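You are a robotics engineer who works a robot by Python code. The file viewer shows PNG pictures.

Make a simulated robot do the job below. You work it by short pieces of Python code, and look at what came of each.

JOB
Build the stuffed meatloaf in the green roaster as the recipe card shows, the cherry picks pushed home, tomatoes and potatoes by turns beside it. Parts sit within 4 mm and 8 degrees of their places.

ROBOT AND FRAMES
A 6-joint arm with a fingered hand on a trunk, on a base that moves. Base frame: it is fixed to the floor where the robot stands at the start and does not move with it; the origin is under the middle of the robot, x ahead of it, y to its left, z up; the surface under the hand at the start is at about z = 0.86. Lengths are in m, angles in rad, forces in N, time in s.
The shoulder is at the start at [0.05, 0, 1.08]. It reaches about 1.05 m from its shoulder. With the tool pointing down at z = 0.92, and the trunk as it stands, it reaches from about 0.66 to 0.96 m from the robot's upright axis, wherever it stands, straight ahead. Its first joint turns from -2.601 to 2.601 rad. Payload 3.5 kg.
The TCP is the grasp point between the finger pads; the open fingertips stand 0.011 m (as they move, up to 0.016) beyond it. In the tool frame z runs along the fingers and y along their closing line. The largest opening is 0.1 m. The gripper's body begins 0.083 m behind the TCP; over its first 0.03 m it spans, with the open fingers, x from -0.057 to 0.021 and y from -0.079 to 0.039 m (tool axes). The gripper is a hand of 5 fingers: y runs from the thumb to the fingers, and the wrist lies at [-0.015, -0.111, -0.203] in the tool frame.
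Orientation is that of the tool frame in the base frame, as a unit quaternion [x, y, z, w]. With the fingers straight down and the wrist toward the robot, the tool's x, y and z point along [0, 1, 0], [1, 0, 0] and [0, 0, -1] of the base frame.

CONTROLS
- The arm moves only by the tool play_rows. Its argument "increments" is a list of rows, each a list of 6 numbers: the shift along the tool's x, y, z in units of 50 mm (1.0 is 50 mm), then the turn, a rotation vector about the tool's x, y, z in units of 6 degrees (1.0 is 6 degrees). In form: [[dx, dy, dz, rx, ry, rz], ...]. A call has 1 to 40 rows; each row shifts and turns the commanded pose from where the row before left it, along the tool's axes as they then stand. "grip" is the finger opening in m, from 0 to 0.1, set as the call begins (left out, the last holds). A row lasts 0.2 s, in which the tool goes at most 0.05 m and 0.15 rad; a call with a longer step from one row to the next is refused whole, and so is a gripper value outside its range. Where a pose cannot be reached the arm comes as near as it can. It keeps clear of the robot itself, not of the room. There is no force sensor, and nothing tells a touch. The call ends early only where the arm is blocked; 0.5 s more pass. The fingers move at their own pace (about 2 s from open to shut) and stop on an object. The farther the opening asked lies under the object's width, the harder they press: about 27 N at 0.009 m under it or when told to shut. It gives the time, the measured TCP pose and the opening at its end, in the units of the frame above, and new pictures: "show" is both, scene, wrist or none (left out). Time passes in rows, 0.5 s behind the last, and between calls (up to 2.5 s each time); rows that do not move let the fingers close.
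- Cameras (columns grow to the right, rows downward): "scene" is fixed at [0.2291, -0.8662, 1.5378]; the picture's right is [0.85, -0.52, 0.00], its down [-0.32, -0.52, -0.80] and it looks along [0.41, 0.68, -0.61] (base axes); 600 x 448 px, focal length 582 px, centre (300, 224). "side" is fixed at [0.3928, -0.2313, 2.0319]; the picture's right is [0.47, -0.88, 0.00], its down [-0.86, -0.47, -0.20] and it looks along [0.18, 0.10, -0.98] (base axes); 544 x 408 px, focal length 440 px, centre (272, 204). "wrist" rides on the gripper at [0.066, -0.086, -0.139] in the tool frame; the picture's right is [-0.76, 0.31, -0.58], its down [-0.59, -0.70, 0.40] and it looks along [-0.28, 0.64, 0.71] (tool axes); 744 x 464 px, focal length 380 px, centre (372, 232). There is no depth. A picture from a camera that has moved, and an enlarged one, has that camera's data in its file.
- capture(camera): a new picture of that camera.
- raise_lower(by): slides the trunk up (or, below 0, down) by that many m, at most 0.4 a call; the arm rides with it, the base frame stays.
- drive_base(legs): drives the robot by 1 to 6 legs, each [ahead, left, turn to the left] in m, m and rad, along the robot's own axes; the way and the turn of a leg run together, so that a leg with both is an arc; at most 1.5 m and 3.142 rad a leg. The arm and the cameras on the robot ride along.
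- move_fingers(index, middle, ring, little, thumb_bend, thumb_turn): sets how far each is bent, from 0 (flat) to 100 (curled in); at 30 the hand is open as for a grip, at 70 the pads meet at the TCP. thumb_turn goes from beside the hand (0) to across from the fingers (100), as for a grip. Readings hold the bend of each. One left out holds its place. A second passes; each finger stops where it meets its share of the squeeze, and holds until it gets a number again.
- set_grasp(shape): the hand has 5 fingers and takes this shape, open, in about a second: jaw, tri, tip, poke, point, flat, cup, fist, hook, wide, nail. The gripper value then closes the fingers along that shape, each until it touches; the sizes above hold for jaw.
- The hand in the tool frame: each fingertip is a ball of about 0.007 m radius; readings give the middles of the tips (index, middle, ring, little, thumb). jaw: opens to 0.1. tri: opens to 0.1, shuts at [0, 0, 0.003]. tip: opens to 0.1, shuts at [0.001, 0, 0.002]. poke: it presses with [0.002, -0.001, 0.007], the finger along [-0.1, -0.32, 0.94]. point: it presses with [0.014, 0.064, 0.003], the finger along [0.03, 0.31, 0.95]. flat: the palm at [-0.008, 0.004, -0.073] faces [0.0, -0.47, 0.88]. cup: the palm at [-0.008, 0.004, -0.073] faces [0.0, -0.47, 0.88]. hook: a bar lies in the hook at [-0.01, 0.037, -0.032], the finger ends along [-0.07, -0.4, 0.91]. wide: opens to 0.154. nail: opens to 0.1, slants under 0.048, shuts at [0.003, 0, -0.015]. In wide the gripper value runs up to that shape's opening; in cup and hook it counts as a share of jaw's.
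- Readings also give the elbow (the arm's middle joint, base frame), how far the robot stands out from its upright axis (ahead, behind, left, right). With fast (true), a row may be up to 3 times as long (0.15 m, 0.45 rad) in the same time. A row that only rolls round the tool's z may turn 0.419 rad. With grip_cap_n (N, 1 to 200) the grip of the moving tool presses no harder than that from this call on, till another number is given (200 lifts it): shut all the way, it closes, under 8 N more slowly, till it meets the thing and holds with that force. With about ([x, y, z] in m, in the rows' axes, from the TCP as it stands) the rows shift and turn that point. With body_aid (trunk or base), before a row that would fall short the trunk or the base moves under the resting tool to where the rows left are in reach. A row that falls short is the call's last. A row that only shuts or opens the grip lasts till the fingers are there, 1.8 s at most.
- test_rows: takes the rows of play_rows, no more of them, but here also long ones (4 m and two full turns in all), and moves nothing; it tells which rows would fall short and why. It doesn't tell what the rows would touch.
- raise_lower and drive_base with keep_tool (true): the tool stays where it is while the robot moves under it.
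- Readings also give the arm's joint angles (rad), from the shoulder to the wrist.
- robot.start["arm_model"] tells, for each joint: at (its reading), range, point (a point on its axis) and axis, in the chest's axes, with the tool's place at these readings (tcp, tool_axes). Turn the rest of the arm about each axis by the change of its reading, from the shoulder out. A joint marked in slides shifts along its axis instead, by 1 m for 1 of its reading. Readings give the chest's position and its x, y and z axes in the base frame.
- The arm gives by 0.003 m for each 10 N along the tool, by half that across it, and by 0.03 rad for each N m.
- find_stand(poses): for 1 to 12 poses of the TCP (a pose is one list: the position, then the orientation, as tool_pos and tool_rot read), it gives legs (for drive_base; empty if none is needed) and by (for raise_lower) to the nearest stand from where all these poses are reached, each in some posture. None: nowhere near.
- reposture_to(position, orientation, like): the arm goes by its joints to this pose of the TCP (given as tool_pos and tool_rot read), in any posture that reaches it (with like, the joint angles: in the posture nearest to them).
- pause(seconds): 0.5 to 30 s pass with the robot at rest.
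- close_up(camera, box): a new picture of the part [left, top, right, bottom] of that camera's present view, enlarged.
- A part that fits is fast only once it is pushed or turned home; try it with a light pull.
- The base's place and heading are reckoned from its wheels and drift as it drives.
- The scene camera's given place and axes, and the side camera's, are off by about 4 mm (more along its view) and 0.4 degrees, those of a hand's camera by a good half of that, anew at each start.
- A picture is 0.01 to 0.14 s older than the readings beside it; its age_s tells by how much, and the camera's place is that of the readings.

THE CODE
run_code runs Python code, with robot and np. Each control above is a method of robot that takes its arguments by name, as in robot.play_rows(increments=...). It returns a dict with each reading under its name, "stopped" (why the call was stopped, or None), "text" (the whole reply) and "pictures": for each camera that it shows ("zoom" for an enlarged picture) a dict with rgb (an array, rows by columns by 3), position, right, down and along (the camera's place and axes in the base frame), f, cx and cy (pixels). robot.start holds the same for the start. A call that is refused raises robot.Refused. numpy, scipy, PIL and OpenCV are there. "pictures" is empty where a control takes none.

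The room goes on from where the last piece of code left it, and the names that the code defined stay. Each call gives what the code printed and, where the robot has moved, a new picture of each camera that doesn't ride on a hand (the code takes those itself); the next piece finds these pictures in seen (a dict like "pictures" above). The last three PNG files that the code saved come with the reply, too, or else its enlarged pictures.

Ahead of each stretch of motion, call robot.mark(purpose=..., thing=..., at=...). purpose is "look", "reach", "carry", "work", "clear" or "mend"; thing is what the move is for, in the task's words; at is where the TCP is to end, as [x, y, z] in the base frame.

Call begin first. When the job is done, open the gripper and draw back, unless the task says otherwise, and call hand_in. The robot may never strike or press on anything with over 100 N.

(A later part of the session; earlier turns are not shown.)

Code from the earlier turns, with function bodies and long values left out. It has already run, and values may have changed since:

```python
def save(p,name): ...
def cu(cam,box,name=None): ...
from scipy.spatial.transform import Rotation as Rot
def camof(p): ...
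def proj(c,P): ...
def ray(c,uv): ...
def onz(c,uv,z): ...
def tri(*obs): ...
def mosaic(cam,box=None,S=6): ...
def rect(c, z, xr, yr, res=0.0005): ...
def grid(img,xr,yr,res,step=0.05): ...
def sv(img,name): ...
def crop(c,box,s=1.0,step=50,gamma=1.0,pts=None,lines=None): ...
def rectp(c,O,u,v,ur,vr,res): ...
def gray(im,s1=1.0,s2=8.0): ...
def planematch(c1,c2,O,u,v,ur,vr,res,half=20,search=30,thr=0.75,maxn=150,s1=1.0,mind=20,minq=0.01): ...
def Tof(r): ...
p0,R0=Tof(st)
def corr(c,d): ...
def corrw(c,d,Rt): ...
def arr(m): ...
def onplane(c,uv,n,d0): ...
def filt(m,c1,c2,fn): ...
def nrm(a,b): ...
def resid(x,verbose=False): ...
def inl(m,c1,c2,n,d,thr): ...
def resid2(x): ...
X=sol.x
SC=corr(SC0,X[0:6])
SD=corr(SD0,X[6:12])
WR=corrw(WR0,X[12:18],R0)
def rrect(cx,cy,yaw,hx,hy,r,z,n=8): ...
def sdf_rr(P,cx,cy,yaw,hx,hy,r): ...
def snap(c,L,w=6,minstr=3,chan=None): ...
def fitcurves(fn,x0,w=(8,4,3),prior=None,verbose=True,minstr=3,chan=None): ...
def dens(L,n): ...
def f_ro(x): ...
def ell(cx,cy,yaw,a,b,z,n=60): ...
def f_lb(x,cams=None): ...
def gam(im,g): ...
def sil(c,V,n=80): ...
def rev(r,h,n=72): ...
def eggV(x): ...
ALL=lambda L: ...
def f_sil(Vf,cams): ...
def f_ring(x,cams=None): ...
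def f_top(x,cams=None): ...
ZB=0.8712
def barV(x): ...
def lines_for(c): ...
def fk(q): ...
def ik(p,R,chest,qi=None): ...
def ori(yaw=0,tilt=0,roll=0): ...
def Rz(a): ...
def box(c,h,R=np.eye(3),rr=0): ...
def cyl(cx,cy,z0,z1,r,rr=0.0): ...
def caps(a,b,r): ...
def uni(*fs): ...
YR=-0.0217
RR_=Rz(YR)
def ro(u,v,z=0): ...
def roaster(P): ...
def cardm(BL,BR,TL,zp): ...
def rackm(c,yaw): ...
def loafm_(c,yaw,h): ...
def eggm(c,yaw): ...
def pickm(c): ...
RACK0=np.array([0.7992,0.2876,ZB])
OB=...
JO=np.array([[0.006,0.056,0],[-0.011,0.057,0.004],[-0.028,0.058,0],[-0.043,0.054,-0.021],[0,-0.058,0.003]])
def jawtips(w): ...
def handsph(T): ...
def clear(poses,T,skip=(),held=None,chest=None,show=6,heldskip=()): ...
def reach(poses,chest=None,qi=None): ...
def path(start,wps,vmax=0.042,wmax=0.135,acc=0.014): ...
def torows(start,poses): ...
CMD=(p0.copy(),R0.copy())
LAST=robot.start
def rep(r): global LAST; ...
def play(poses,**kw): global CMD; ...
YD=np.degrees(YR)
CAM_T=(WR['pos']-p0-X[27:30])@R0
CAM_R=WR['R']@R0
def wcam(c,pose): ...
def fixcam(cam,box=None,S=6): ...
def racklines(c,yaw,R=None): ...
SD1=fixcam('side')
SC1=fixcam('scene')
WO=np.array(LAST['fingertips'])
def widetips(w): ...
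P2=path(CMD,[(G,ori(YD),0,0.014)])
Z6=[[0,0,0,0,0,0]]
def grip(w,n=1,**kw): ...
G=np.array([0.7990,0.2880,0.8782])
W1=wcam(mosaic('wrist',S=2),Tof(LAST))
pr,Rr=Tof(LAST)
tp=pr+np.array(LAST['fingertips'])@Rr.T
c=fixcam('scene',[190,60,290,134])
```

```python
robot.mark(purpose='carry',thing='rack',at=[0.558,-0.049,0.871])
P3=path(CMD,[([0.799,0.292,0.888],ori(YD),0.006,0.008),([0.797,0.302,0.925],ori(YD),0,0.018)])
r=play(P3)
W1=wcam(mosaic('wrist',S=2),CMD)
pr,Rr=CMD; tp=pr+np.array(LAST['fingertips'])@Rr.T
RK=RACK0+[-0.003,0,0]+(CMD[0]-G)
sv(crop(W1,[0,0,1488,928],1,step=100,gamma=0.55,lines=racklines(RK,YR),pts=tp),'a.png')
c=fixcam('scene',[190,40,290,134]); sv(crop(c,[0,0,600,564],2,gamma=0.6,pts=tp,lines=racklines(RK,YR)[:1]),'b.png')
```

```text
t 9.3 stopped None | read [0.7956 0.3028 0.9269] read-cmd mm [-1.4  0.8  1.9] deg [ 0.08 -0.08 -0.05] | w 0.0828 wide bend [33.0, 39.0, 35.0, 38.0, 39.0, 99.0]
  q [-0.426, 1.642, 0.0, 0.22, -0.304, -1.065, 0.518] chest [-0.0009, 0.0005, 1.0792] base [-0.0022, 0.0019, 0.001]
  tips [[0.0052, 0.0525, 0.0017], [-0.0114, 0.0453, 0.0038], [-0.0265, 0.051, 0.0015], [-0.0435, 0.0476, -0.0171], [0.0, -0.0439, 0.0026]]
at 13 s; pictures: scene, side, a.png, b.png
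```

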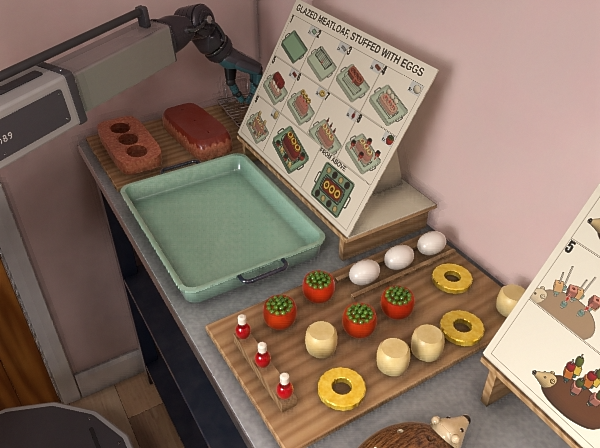

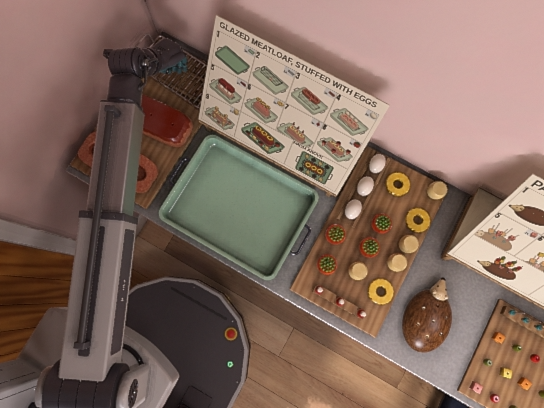

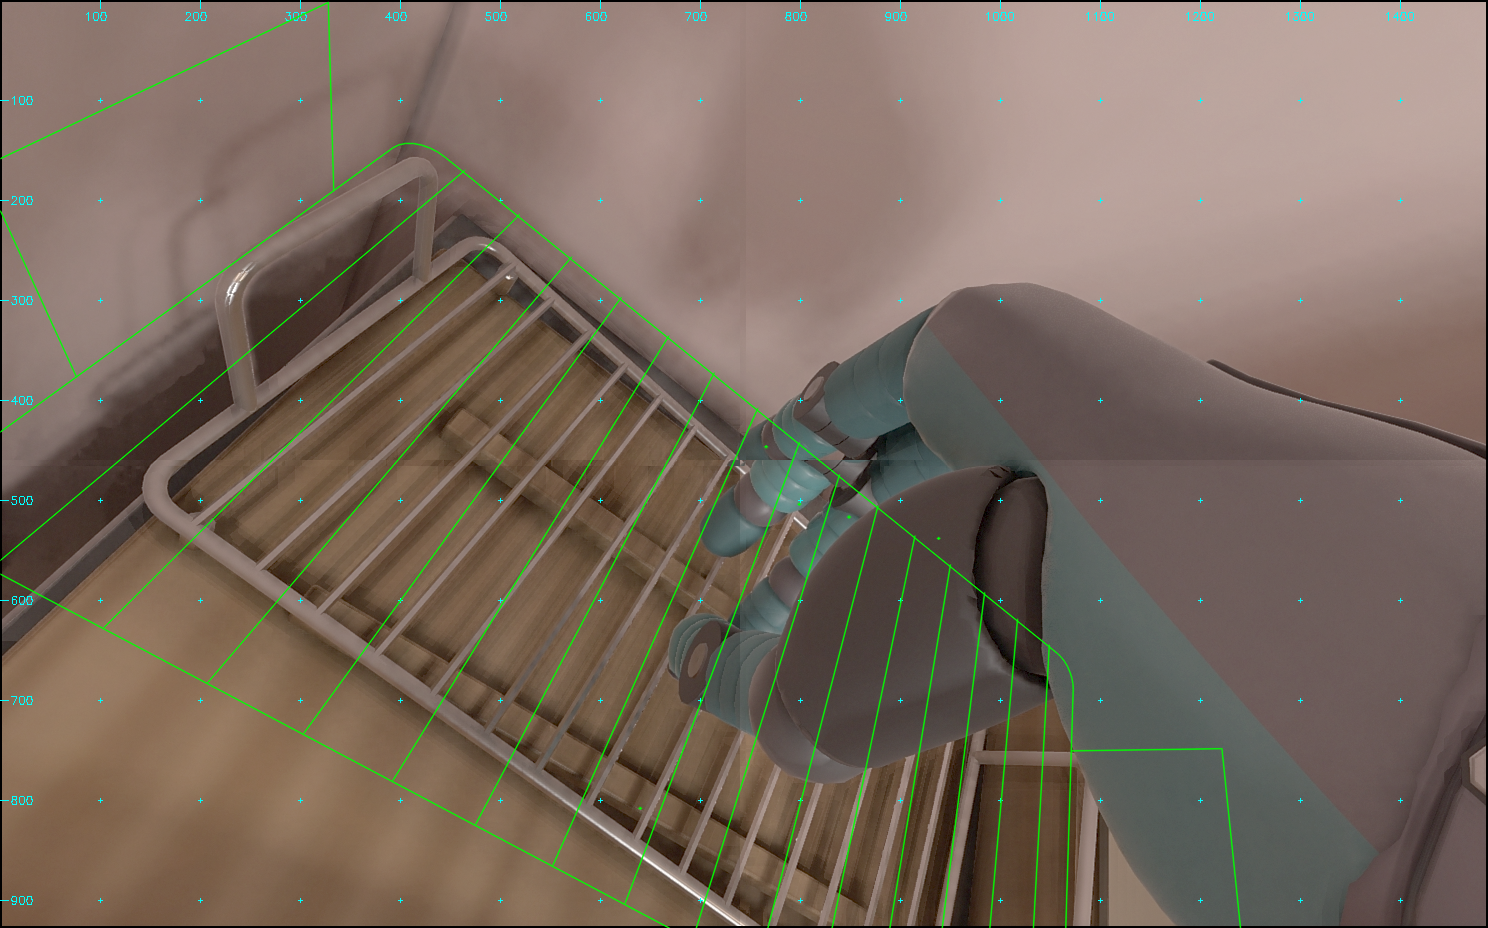

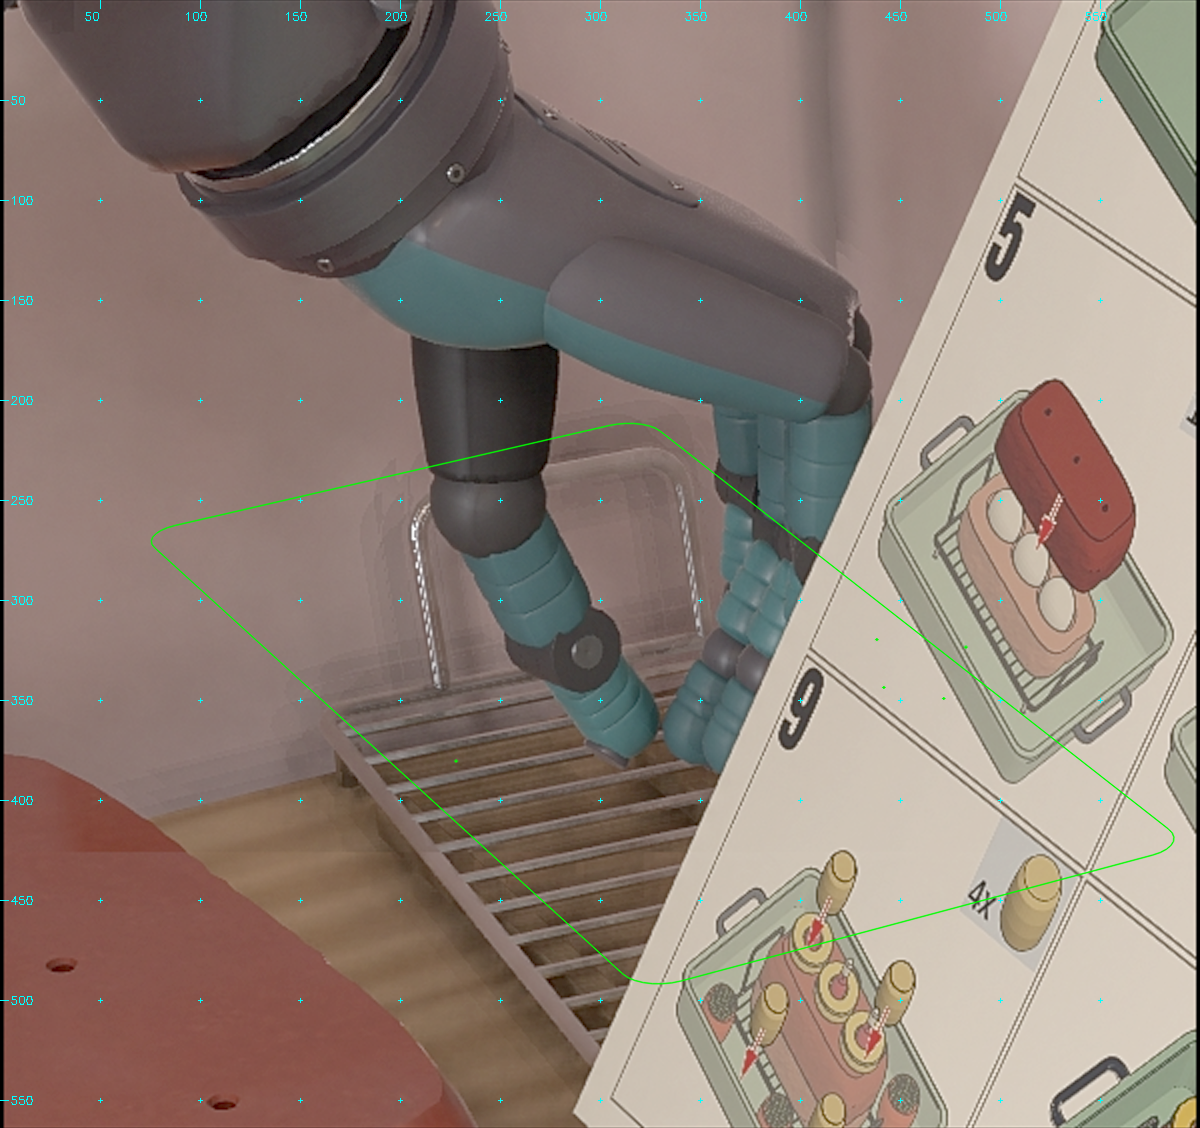

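```python
SD2=fixcam('side',[100,10,240,130]); SC2=fixcam('scene',[180,40,290,150])
xr=(0.70,0.93);yr=(0.12,0.47)
sv(np.vstack([grid(gam(rect(c,0.8825,xr,yr,0.0003),0.6),xr,yr,0.0003,0.02) for c in(SD2,W1)]),'a.png')
sv(crop(SD2,[0,0,840,720],1.5,gamma=0.6),'b.png')
c=wcam(mosaic('wrist',[450,330,620,464],S=5),CMD); sv(crop(c,[0,0,850,670],1.4,gamma=0.5),'c.png')
```

```text
at 13 s; pictures: a.png, b.png, c.png
```

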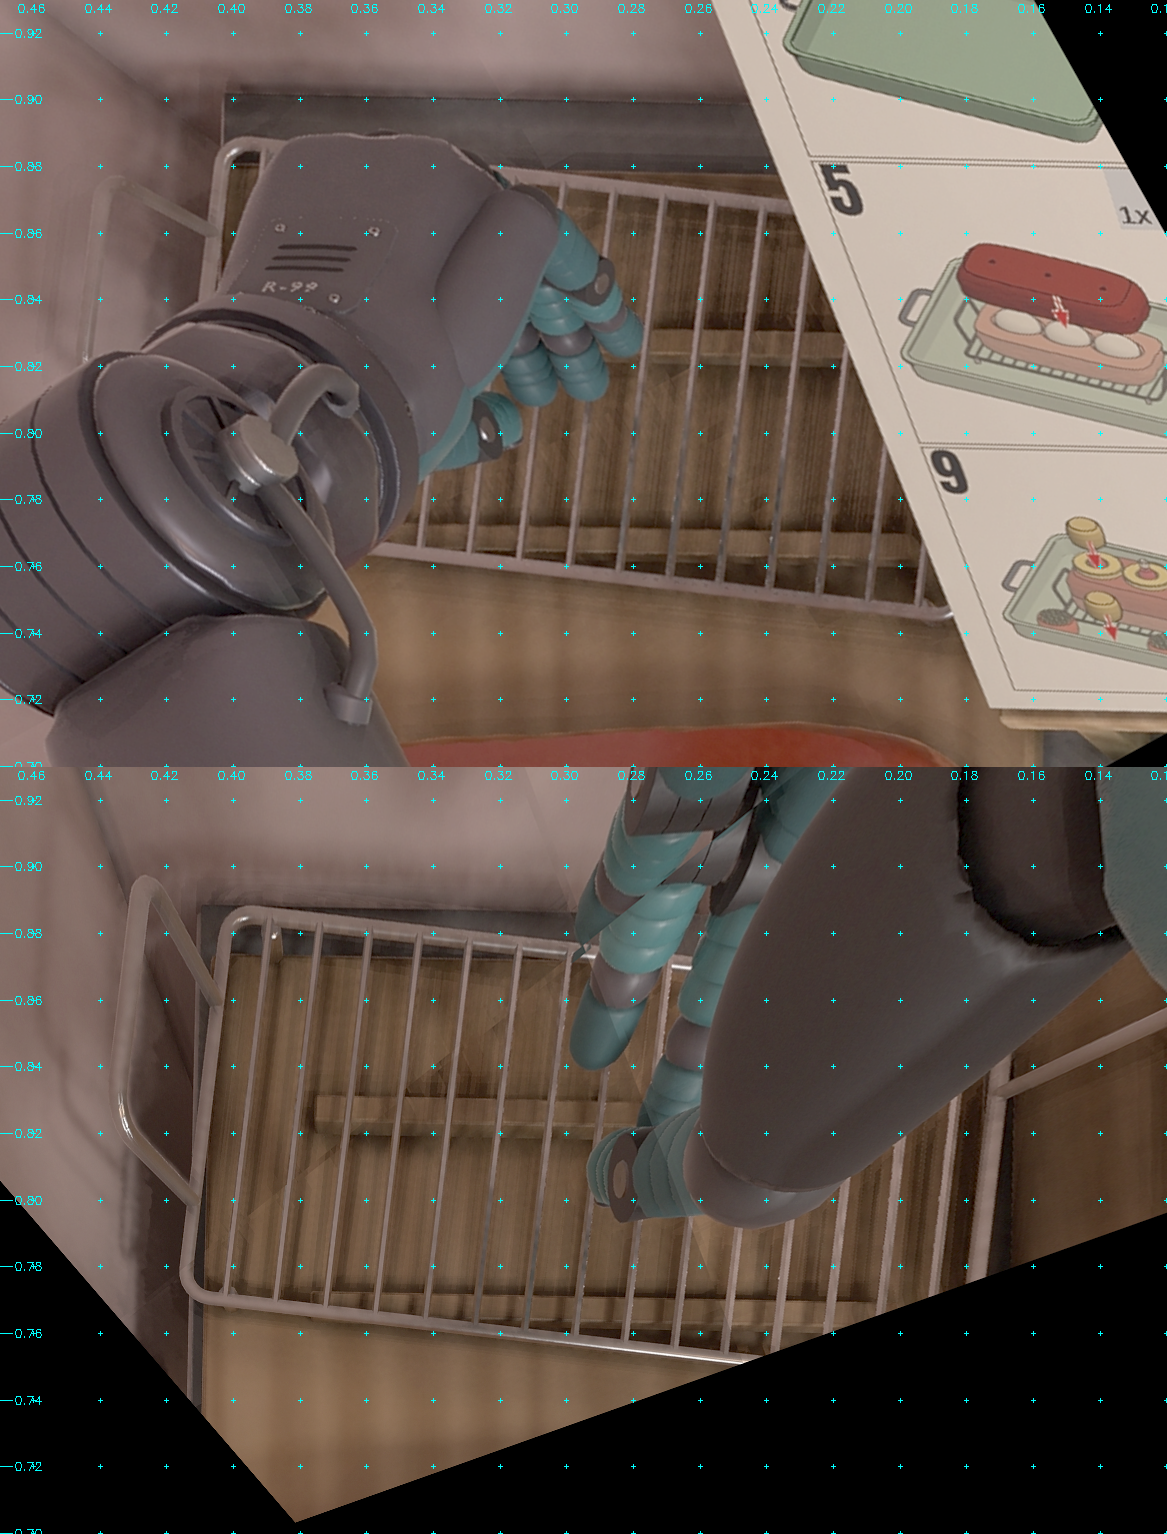

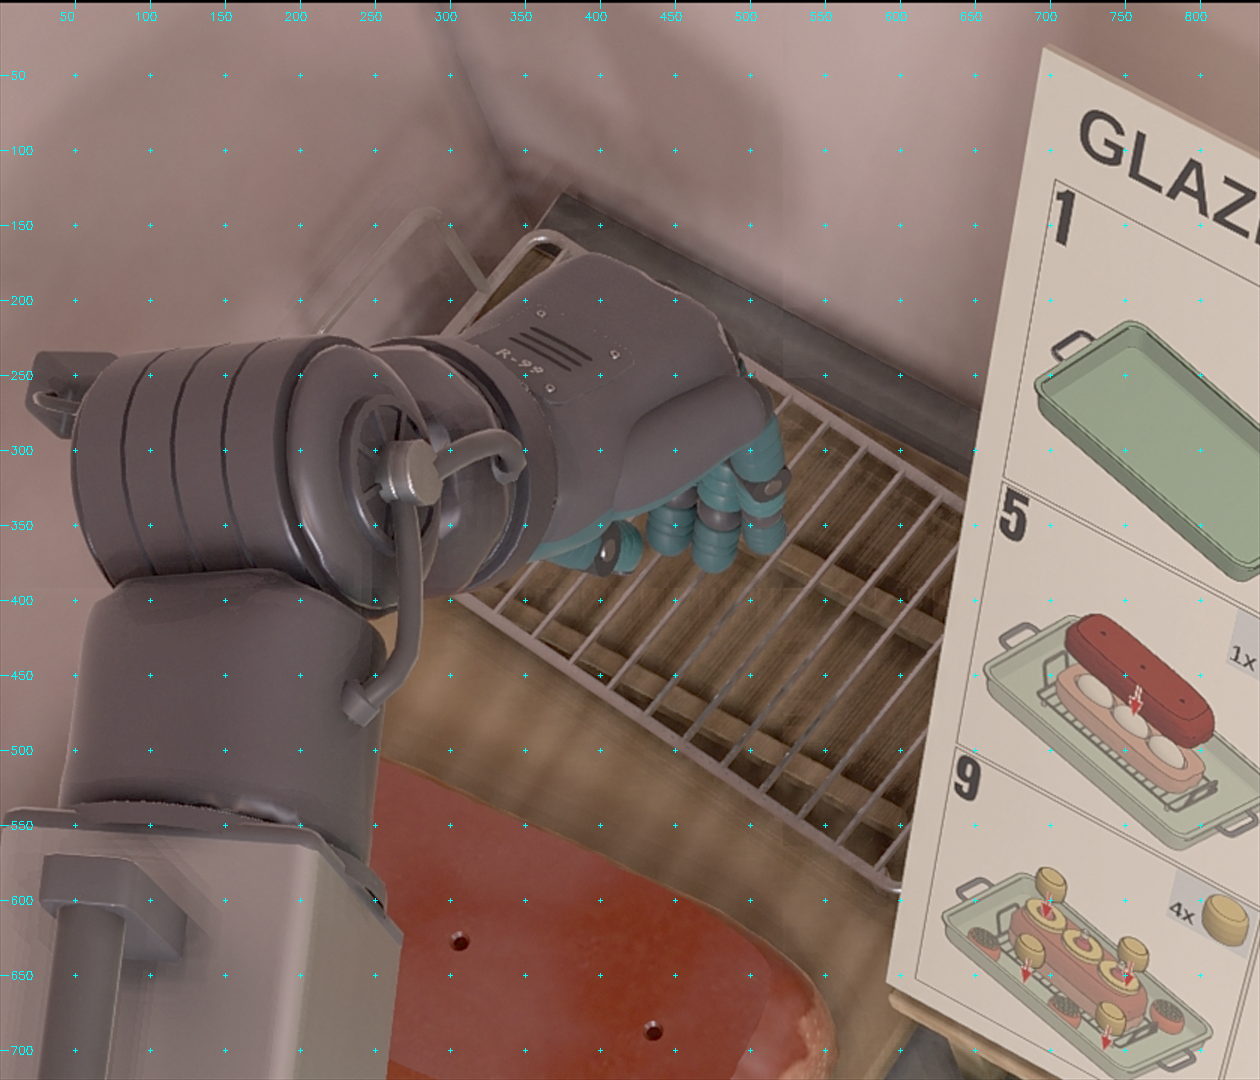

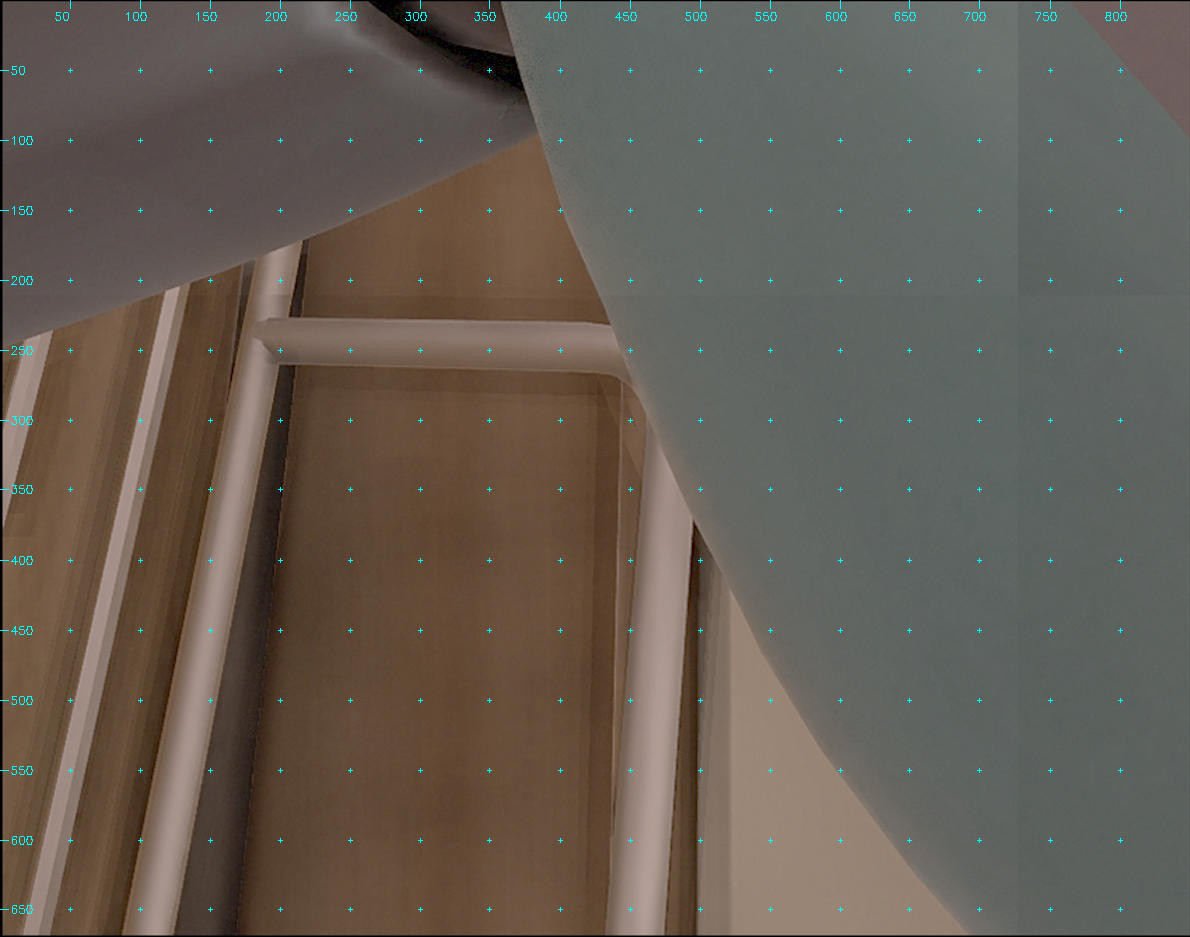

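```python
import os
print(len(os.listdir('.')), sorted(os.listdir('.'))[-8:])
print([np.round(p-G,4) for p,R in P3])
def rackframe(c,R,cam,n=300):
    """silhouette edges (both sides) of the frame wire as seen by cam"""
    L=np.array(c)+dens(rrect(0,0,0,0.058,0.118,0.008,0.0113,10),n)@R.T
    t=np.gradient(L,axis=0); v=L-cam['pos']; s=np.cross(t,v); s/=np.linalg.norm(s,axis=1,keepdims=True)
    return [L+0.002*s,L-0.002*s]
def inimg(c,L,m=10):
    uv=proj(c,L); h,w=c['rgb'].shape[:2]; return (uv[:,0]>m)&(uv[:,0]<w-m)&(uv[:,1]>m)&(uv[:,1]<h-m)
def f_rack(cams,x0):
    def f(x):
        R=Rz(x[3])@Rot.from_rotvec([x[4],x[5],0]).as_matrix(); R0_=Rz(x0[3]); o=[]
        for c in cams:
            for L,L0 in zip(rackframe(x[:3],R,c),rackframe(x0[:3],R0_,c)): o.append((c,L,inimg(c,L0)))
        return o
    return f
x0=np.array([0.8168,0.291,ZB,-0.118,0,0])
RKF=fitcurves(f_rack((SD2,SC2),x0),x0,w=(3,2,2),minstr=2)
W1=wcam(mosaic('wrist',S=2),CMD)
sv(crop(SD2,[0,0,840,720],1.5,gamma=0.6,step=0,lines=racklines(RKF[:3],RKF[3])),'a.png')
sv(crop(W1,[0,0,1488,928],1,step=100,gamma=0.55,lines=racklines(RKF[:3],RKF[3])),'b.png')
Ph=np.array([0.7992,0.2876,0.93]); Rh=ori(YD)
for nm,a,b in[('thIP',(1100+428/1.8,150+768/1.8),(700+527/2,130+757/2)),('thtip',(1100+345/1.8,150+828/1.8),(700+488/2,130+838/2)),('thMCP',(1100+510/1.8,150+622/1.8),(700+555/2,130+625/2))]:
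    P,res=tri((SC1,a),(SD1,b)); print(nm,((P-Ph)@Rh).round(4),np.round(res,4))
for nm,b,xt in[('mfPIP',(700+880/2,130+195/2),-0.009),('rfPIP',(700+925/2,130+275/2),-0.029)]:
    d=ray(SD1,np.array(b))@Rh; o=(SD1['pos']-Ph)@Rh; t=(xt-o[0])/d[0]; print(nm,(o+t*d).round(4))
```

```text
11 ['.shown', 'a.png', 'b.png', 'c.png', 'm0.pkl', 'now.json', 'pics', 'printed.txt']
[array([-0.    ,  0.0025,  0.0062]), array([-0.0006,  0.007 ,  0.0209]), array([-0.0016,  0.0118,  0.0386]), array([-0.002 ,  0.014 ,  0.0468])]
fit [ 0.8164  0.2918  0.8711 -0.116   0.0023 -0.0056] n 627 med 0.26
thIP [-0.0032 -0.0653 -0.0224] [0.0005 0.0005]
thtip [-0.0012 -0.0838 -0.0125] [0.0003 0.0003]
thMCP [-0.0061 -0.0451 -0.052 ] [0.0007 0.0007]
mfPIP [-0.009   0.0799 -0.0457]
rfPIP [-0.029   0.0673 -0.0477]
at 13 s; pictures: a.png, b.png
```

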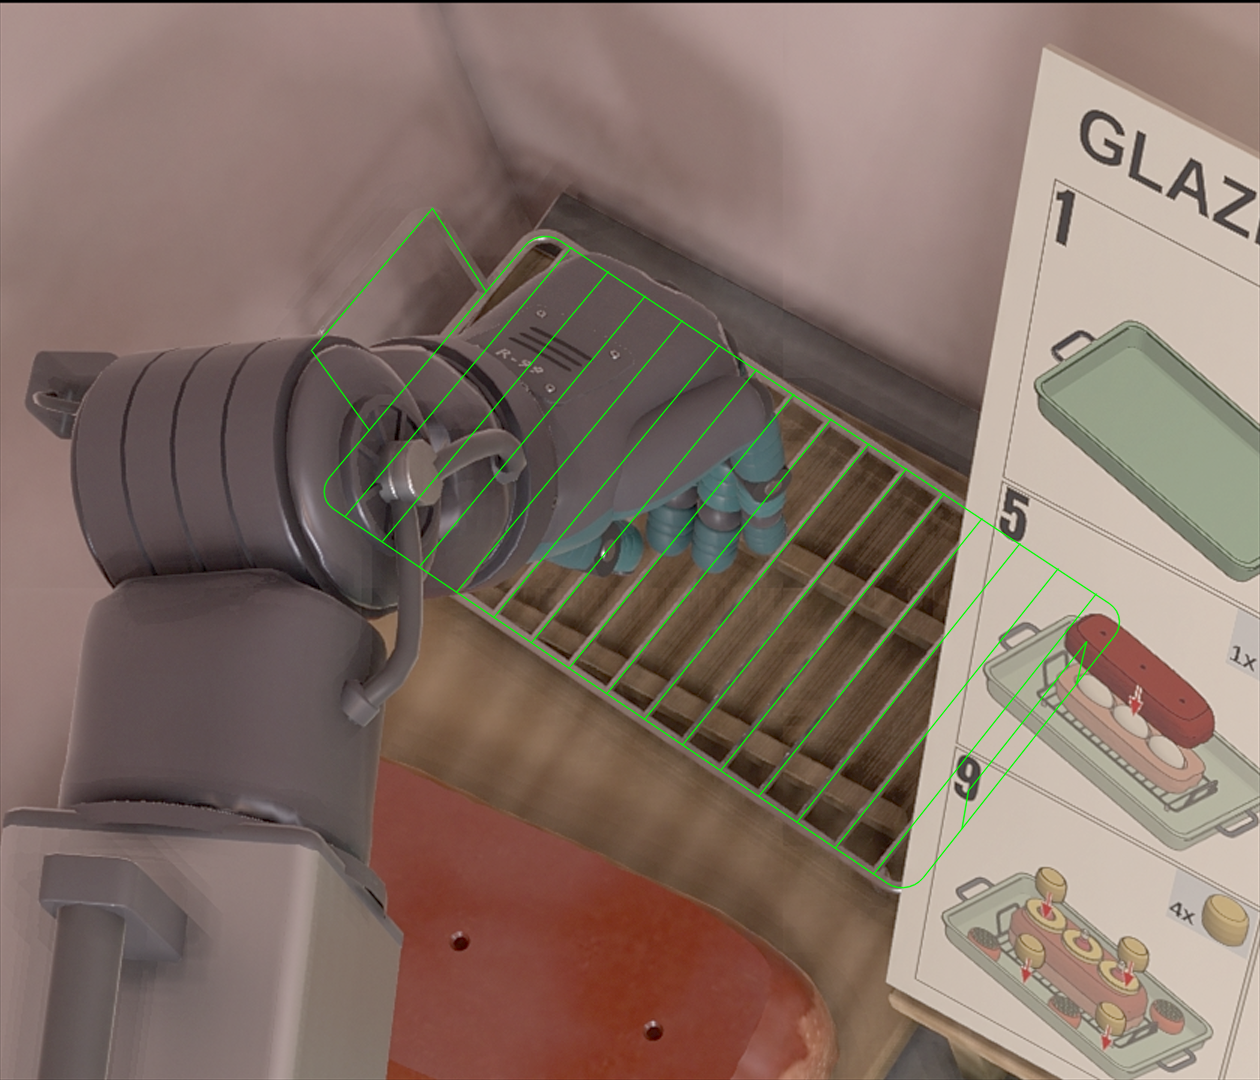

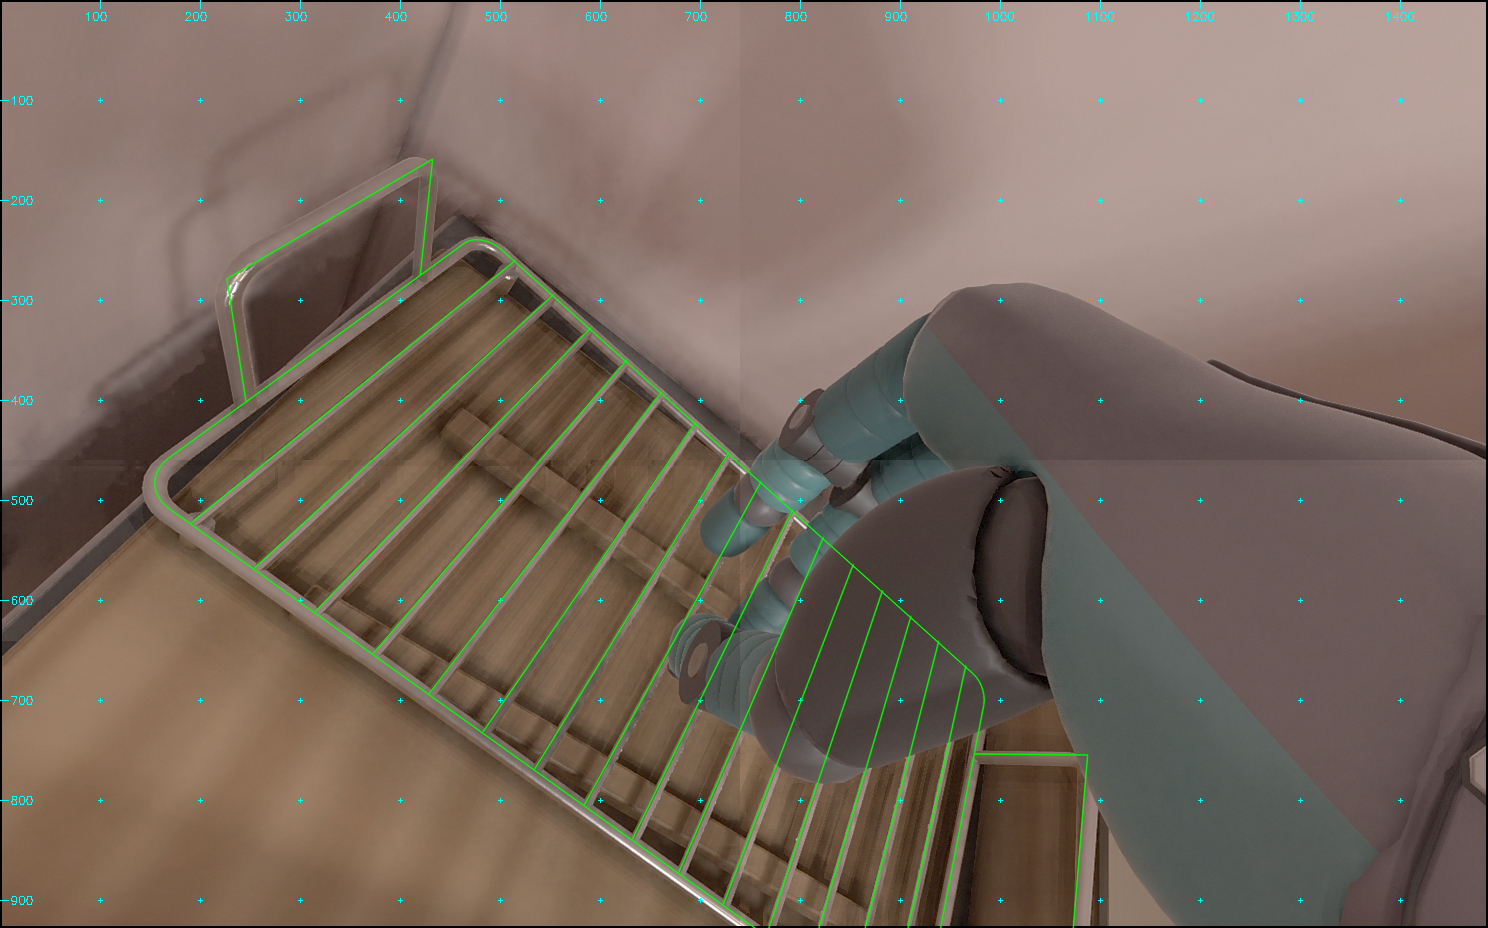

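```python
RK1=np.array([RKF[0],RKF[1],ZB]); YK=RKF[3]; OB['rack']=rackm(RK1,YK)
OB['boardL']=box([0.6545,0.28,0.865],[0.2225,0.125,0.0062],RR_)
Rg=ori(np.degrees(YK),-12,7.8)
Tf=np.array([[0.006,0.078,-0.0158],[-0.0105,0.078,-0.011],[-0.028,0.078,-0.014],[-0.045,0.073,-0.037],[0,-0.0555,0.0035]])
G=RK1+[0,0,0.0113]-Rg@np.array([-0.001,0.012,-0.008])
print(G,((G+Tf@Rg.T-RK1)@Rz(YK)).round(4))
Hh=G+[-0.003,0,0.032]
n=13; s=np.linspace(0,1,n+1)[1:]; s=s*s*(3-2*s)
rv=Rot.from_matrix(Rg@CMD[1].T).as_rotvec()
P4=[(CMD[0]+(Hh-CMD[0])*t,Rot.from_rotvec(rv*t).as_matrix()@CMD[1]) for t in s]
print(clear(P4,widetips(0.142)),'|',clear(P4,jawtips(0.06)),reach(P4))
robot.mark(purpose='mend',thing='rack',at=[float(v) for v in G])
r=play(P4,grip=0.141,grip_cap_n=200)
```

```text
[0.8034943  0.29301203 0.87613231] [[ 0.0664  0.0066  0.0086]
 [ 0.0658 -0.0105  0.0074]
 [ 0.0662 -0.027   0.014 ]
 [ 0.0644 -0.0388  0.0405]
 [-0.0684  0.0005  0.0089]]
wallL 15.5 (cam@12); loafT 17.5 (th@8); rack 17.7 (mf@12); wall 24.0 (ff@12); boardL 31.0 (mf@12); counter 42.8 (mf@12) | rack 6.1 (ff@12); wallL 15.5 (cam@12); boardL 19.4 (ff@12); counter 31.2 (ff@12); loafT 45.9 (th@0); wall 54.0 (mf@12) qmin [-0.46  1.63  0.22 -0.45 -1.31  0.52] qmax [-0.43  1.64  0.27 -0.31 -1.07  0.57] dq [0.   0.   0.01 0.02 0.03 0.01]
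t 15.9 stopped None | read [0.8011 0.2915 0.9091] read-cmd mm [ 0.6 -1.5  1. ] deg [ 0.12 -0.19 -0.12] | w 0.1406 wide bend [16.0, 18.0, 15.0, 3.0, 0.0, 100.0]
  q [-0.456, 1.63, 0.0, 0.271, -0.447, -1.304, 0.569] chest [-0.0008, 0.0006, 1.0792] base [-0.0022, 0.0019, 0.001]
  tips [[0.0062, 0.0757, -0.0144], [-0.0108, 0.0776, -0.0106], [-0.0284, 0.0779, -0.0141], [-0.0452, 0.0716, -0.0358], [-0.0004, -0.0792, -0.0098]]
at 16 s; pictures: scene, side
```

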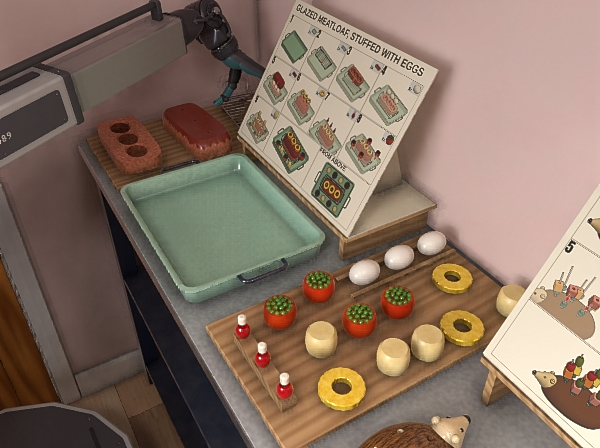

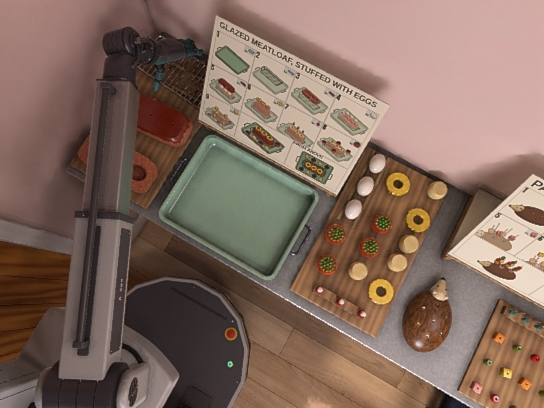

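```python
def wirecurves(c,R,cam):
    o=rackframe(c,R,cam)
    for k in range(-7,8):
        L=np.array(c)+np.linspace([-0.052,k*0.015,0.012],[0.052,k*0.015,0.012],16)@R.T
        s=np.cross(L[-1]-L[0],L-cam['pos']); s/=np.linalg.norm(s,axis=1,keepdims=True); o+=[L+0.001*s,L-0.001*s]
    return o
W1=wcam(mosaic('wrist',S=2),CMD)
def handmask(c,L):
    uv=proj(c,L)/ (c['f']/380); return (uv[:,0]<400)|((uv[:,1]<230)&(uv[:,0]<400))
def f_rackw(cam,x0):
    L0s=wirecurves(x0[:3],Rz(x0[3]),cam)
    def f(x):
        R=Rz(x[3])@Rot.from_rotvec([x[4],x[5],0]).as_matrix()
        return [(cam,L,inimg(cam,L0)&handmask(cam,L0)) for L,L0 in zip(wirecurves(x[:3],R,cam),L0s)]
    return f
x0=np.r_[RK1,YK,0,0]
xx=fitcurves(f_rackw(W1,x0),x0,w=(6,4,3,2),minstr=1.5); print((xx-x0).round(4))
tp=CMD[0]+np.array(LAST['fingertips'])@CMD[1].T
sv(crop(W1,[0,0,1488,928],1,step=100,gamma=0.55,lines=racklines(xx[:3],xx[3],Rz(xx[3])@Rot.from_rotvec([xx[4],xx[5],0]).as_matrix()),pts=tp),'a.png')
c=fixcam('side',[110,10,240,110]); sv(crop(c,[0,0,780,600],1.6,gamma=0.6,pts=tp),'b.png')
```

```text
fit [ 0.8157  0.2929  0.8715 -0.115  -0.0067 -0.0052] n 510 med 0.4
[-0.0007  0.0011  0.0003  0.0009 -0.0067 -0.0052]
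at 16 s; pictures: a.png, b.png
```

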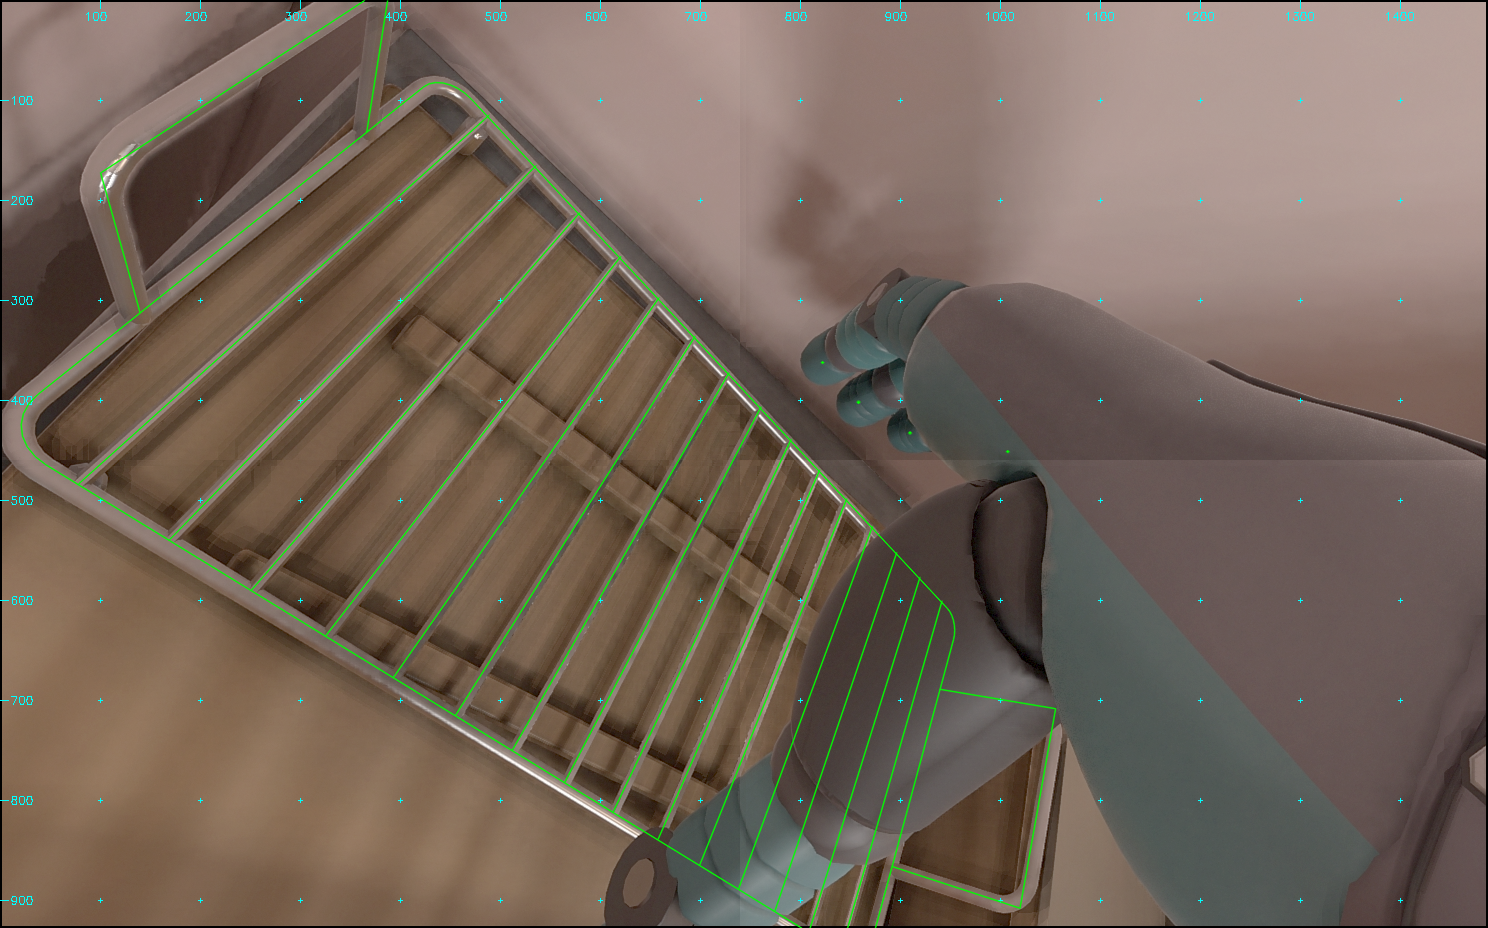

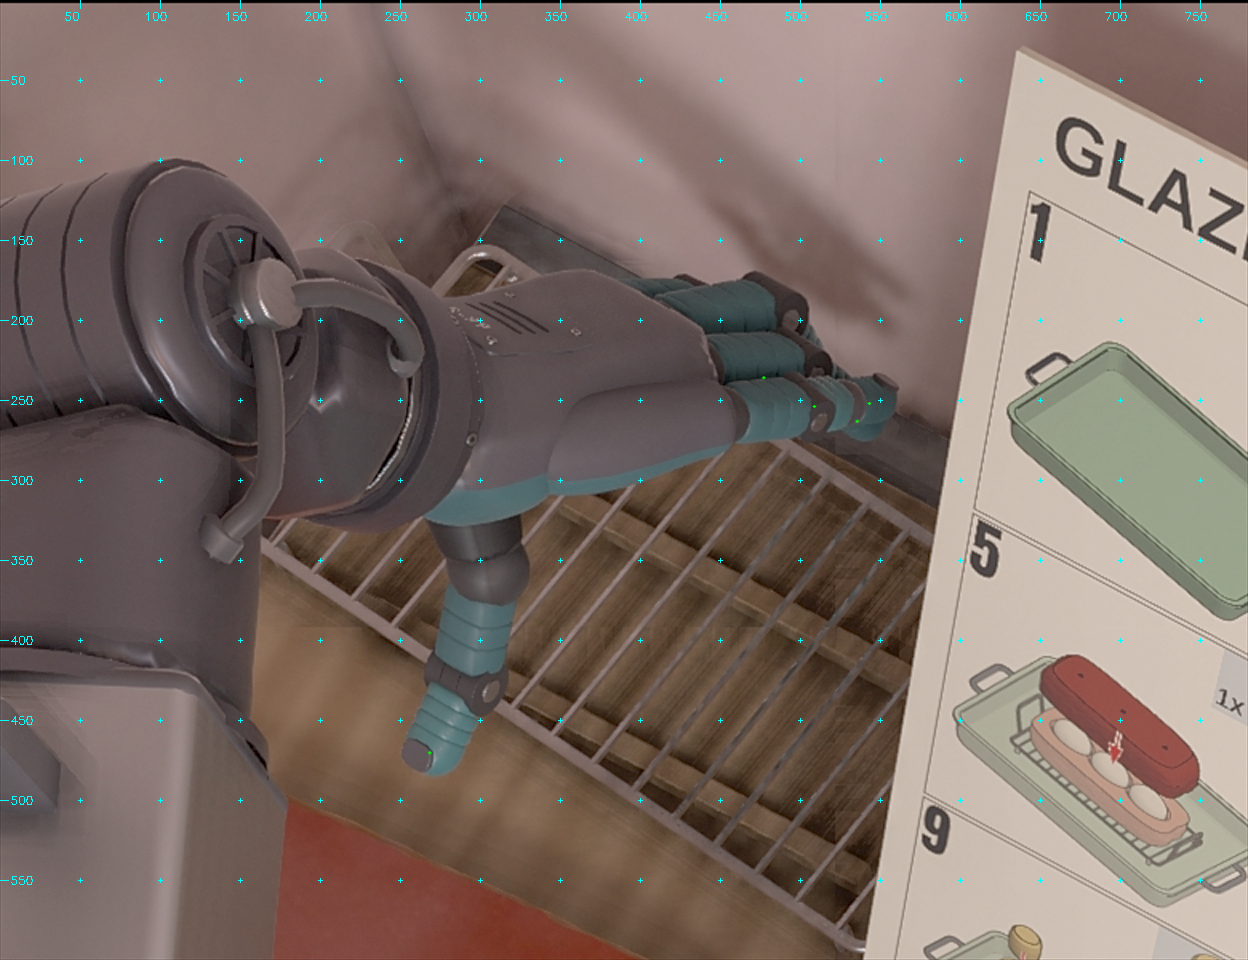

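```python
G2=G+Rz(YK)@[0.004,0.001,0.0]
P5=path(CMD,[(G2+[0,0,0.014],Rg,0.008,0.012),(G2,Rg,0,0.008)])
T=np.array(LAST['fingertips']); print(len(P5),clear(P5,T))
r=play(P5)
r=robot.move_fingers(thumb_bend=46); rep(r)
r=robot.pause(seconds=0.5); rep(r)
W1=wcam(mosaic('wrist',S=2),CMD)
x0=np.r_[RK1+[0.003,0,0],YK,0,0]
xx=fitcurves(f_rackw(W1,x0),x0,w=(8,6,4,3,2),minstr=1.5); print((xx-x0).round(4))
tp=CMD[0]+np.array(LAST['fingertips'])@CMD[1].T; print(((tp-xx[:3])@Rz(xx[3])).round(4))
sv(crop(W1,[0,0,1488,928],1,step=100,gamma=0.55,lines=racklines(xx[:3],xx[3],Rz(xx[3])@Rot.from_rotvec([xx[4],xx[5],0]).as_matrix()),pts=tp),'a.png')
c=fixcam('side',[110,10,240,110]); sv(crop(c,[0,0,780,600],1.6,gamma=0.6,pts=tp),'b.png')
c=fixcam('scene',[190,60,290,134]); sv(crop(c,[0,0,600,444],2,gamma=0.6,pts=tp),'c.png')
```

```text
4 rack -0.1 (ff@3); boardL 3.2 (mf@3); counter 11.9 (mf@3); wallL 14.8 (cam@3); loafT 17.0 (th@0); wall 17.5 (ff@3)
t 17.0 stopped None | read [0.8078 0.2919 0.8763] read-cmd mm [ 0.2 -1.6  0.2] deg [ 0.04 -0.09 -0.05] | w 0.1407 wide bend [16.0, 18.0, 15.0, 3.0, 0.0, 100.0]
  q [-0.452, 1.587, 0.0, 0.276, -0.45, -1.265, 0.585] chest [-0.0007, 0.0006, 1.0792] base [-0.0022, 0.0019, 0.001]
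  tips [[0.0062, 0.0757, -0.0144], [-0.0108, 0.0776, -0.0106], [-0.0284, 0.0779, -0.0141], [-0.0452, 0.0716, -0.0358], [-0.0004, -0.0792, -0.0098]]
t 18.0 stopped None | read [0.8075 0.2923 0.8788] read-cmd mm [-0.1 -1.2  2.7] deg [ 0.04 -0.09 -0.05] | w 0.1199 fingers bend [16.0, 18.0, 15.0, 3.0, 13.0, 100.0]
  q [-0.452, 1.588, 0.0, 0.276, -0.45, -1.265, 0.585] chest [-0.0009, 0.0006, 1.0792] base [-0.0022, 0.0019, 0.001]
  tips [[0.0065, 0.0776, -0.0154], [-0.0108, 0.0776, -0.0106], [-0.0284, 0.0779, -0.0141], [-0.0452, 0.0716, -0.0358], [-0.0165, -0.0555, 0.002]]
t 18.5 stopped None | read [0.8077 0.2922 0.8786] read-cmd mm [ 0.1 -1.3  2.5] deg [ 0.03 -0.11 -0.21] | w 0.1199 fingers bend [16.0, 18.0, 15.0, 3.0, 12.0, 100.0]
  q [-0.452, 1.588, 0.0, 0.276, -0.45, -1.265, 0.585] chest [-0.0008, 0.0006, 1.0792] base [-0.0022, 0.0019, 0.001]
  tips [[0.0065, 0.0776, -0.0154], [-0.0108, 0.0776, -0.0106], [-0.0284, 0.0779, -0.0141], [-0.0452, 0.0716, -0.0358], [-0.0179, -0.0545, 0.0017]]
fit [ 0.8196  0.2919  0.8704 -0.0973 -0.0095  0.0081] n 446 med 0.39
[ 0.0002  0.     -0.0008  0.0186 -0.0095  0.0081]
[[ 0.0669  0.0063  0.009 ]
 [ 0.066  -0.0116  0.0079]
 [ 0.0664 -0.0281  0.0149]
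 [ 0.0629 -0.0398  0.0403]
 [-0.0667 -0.0148  0.015 ]]
at 19 s; pictures: scene, side, a.png, b.png, c.png
```

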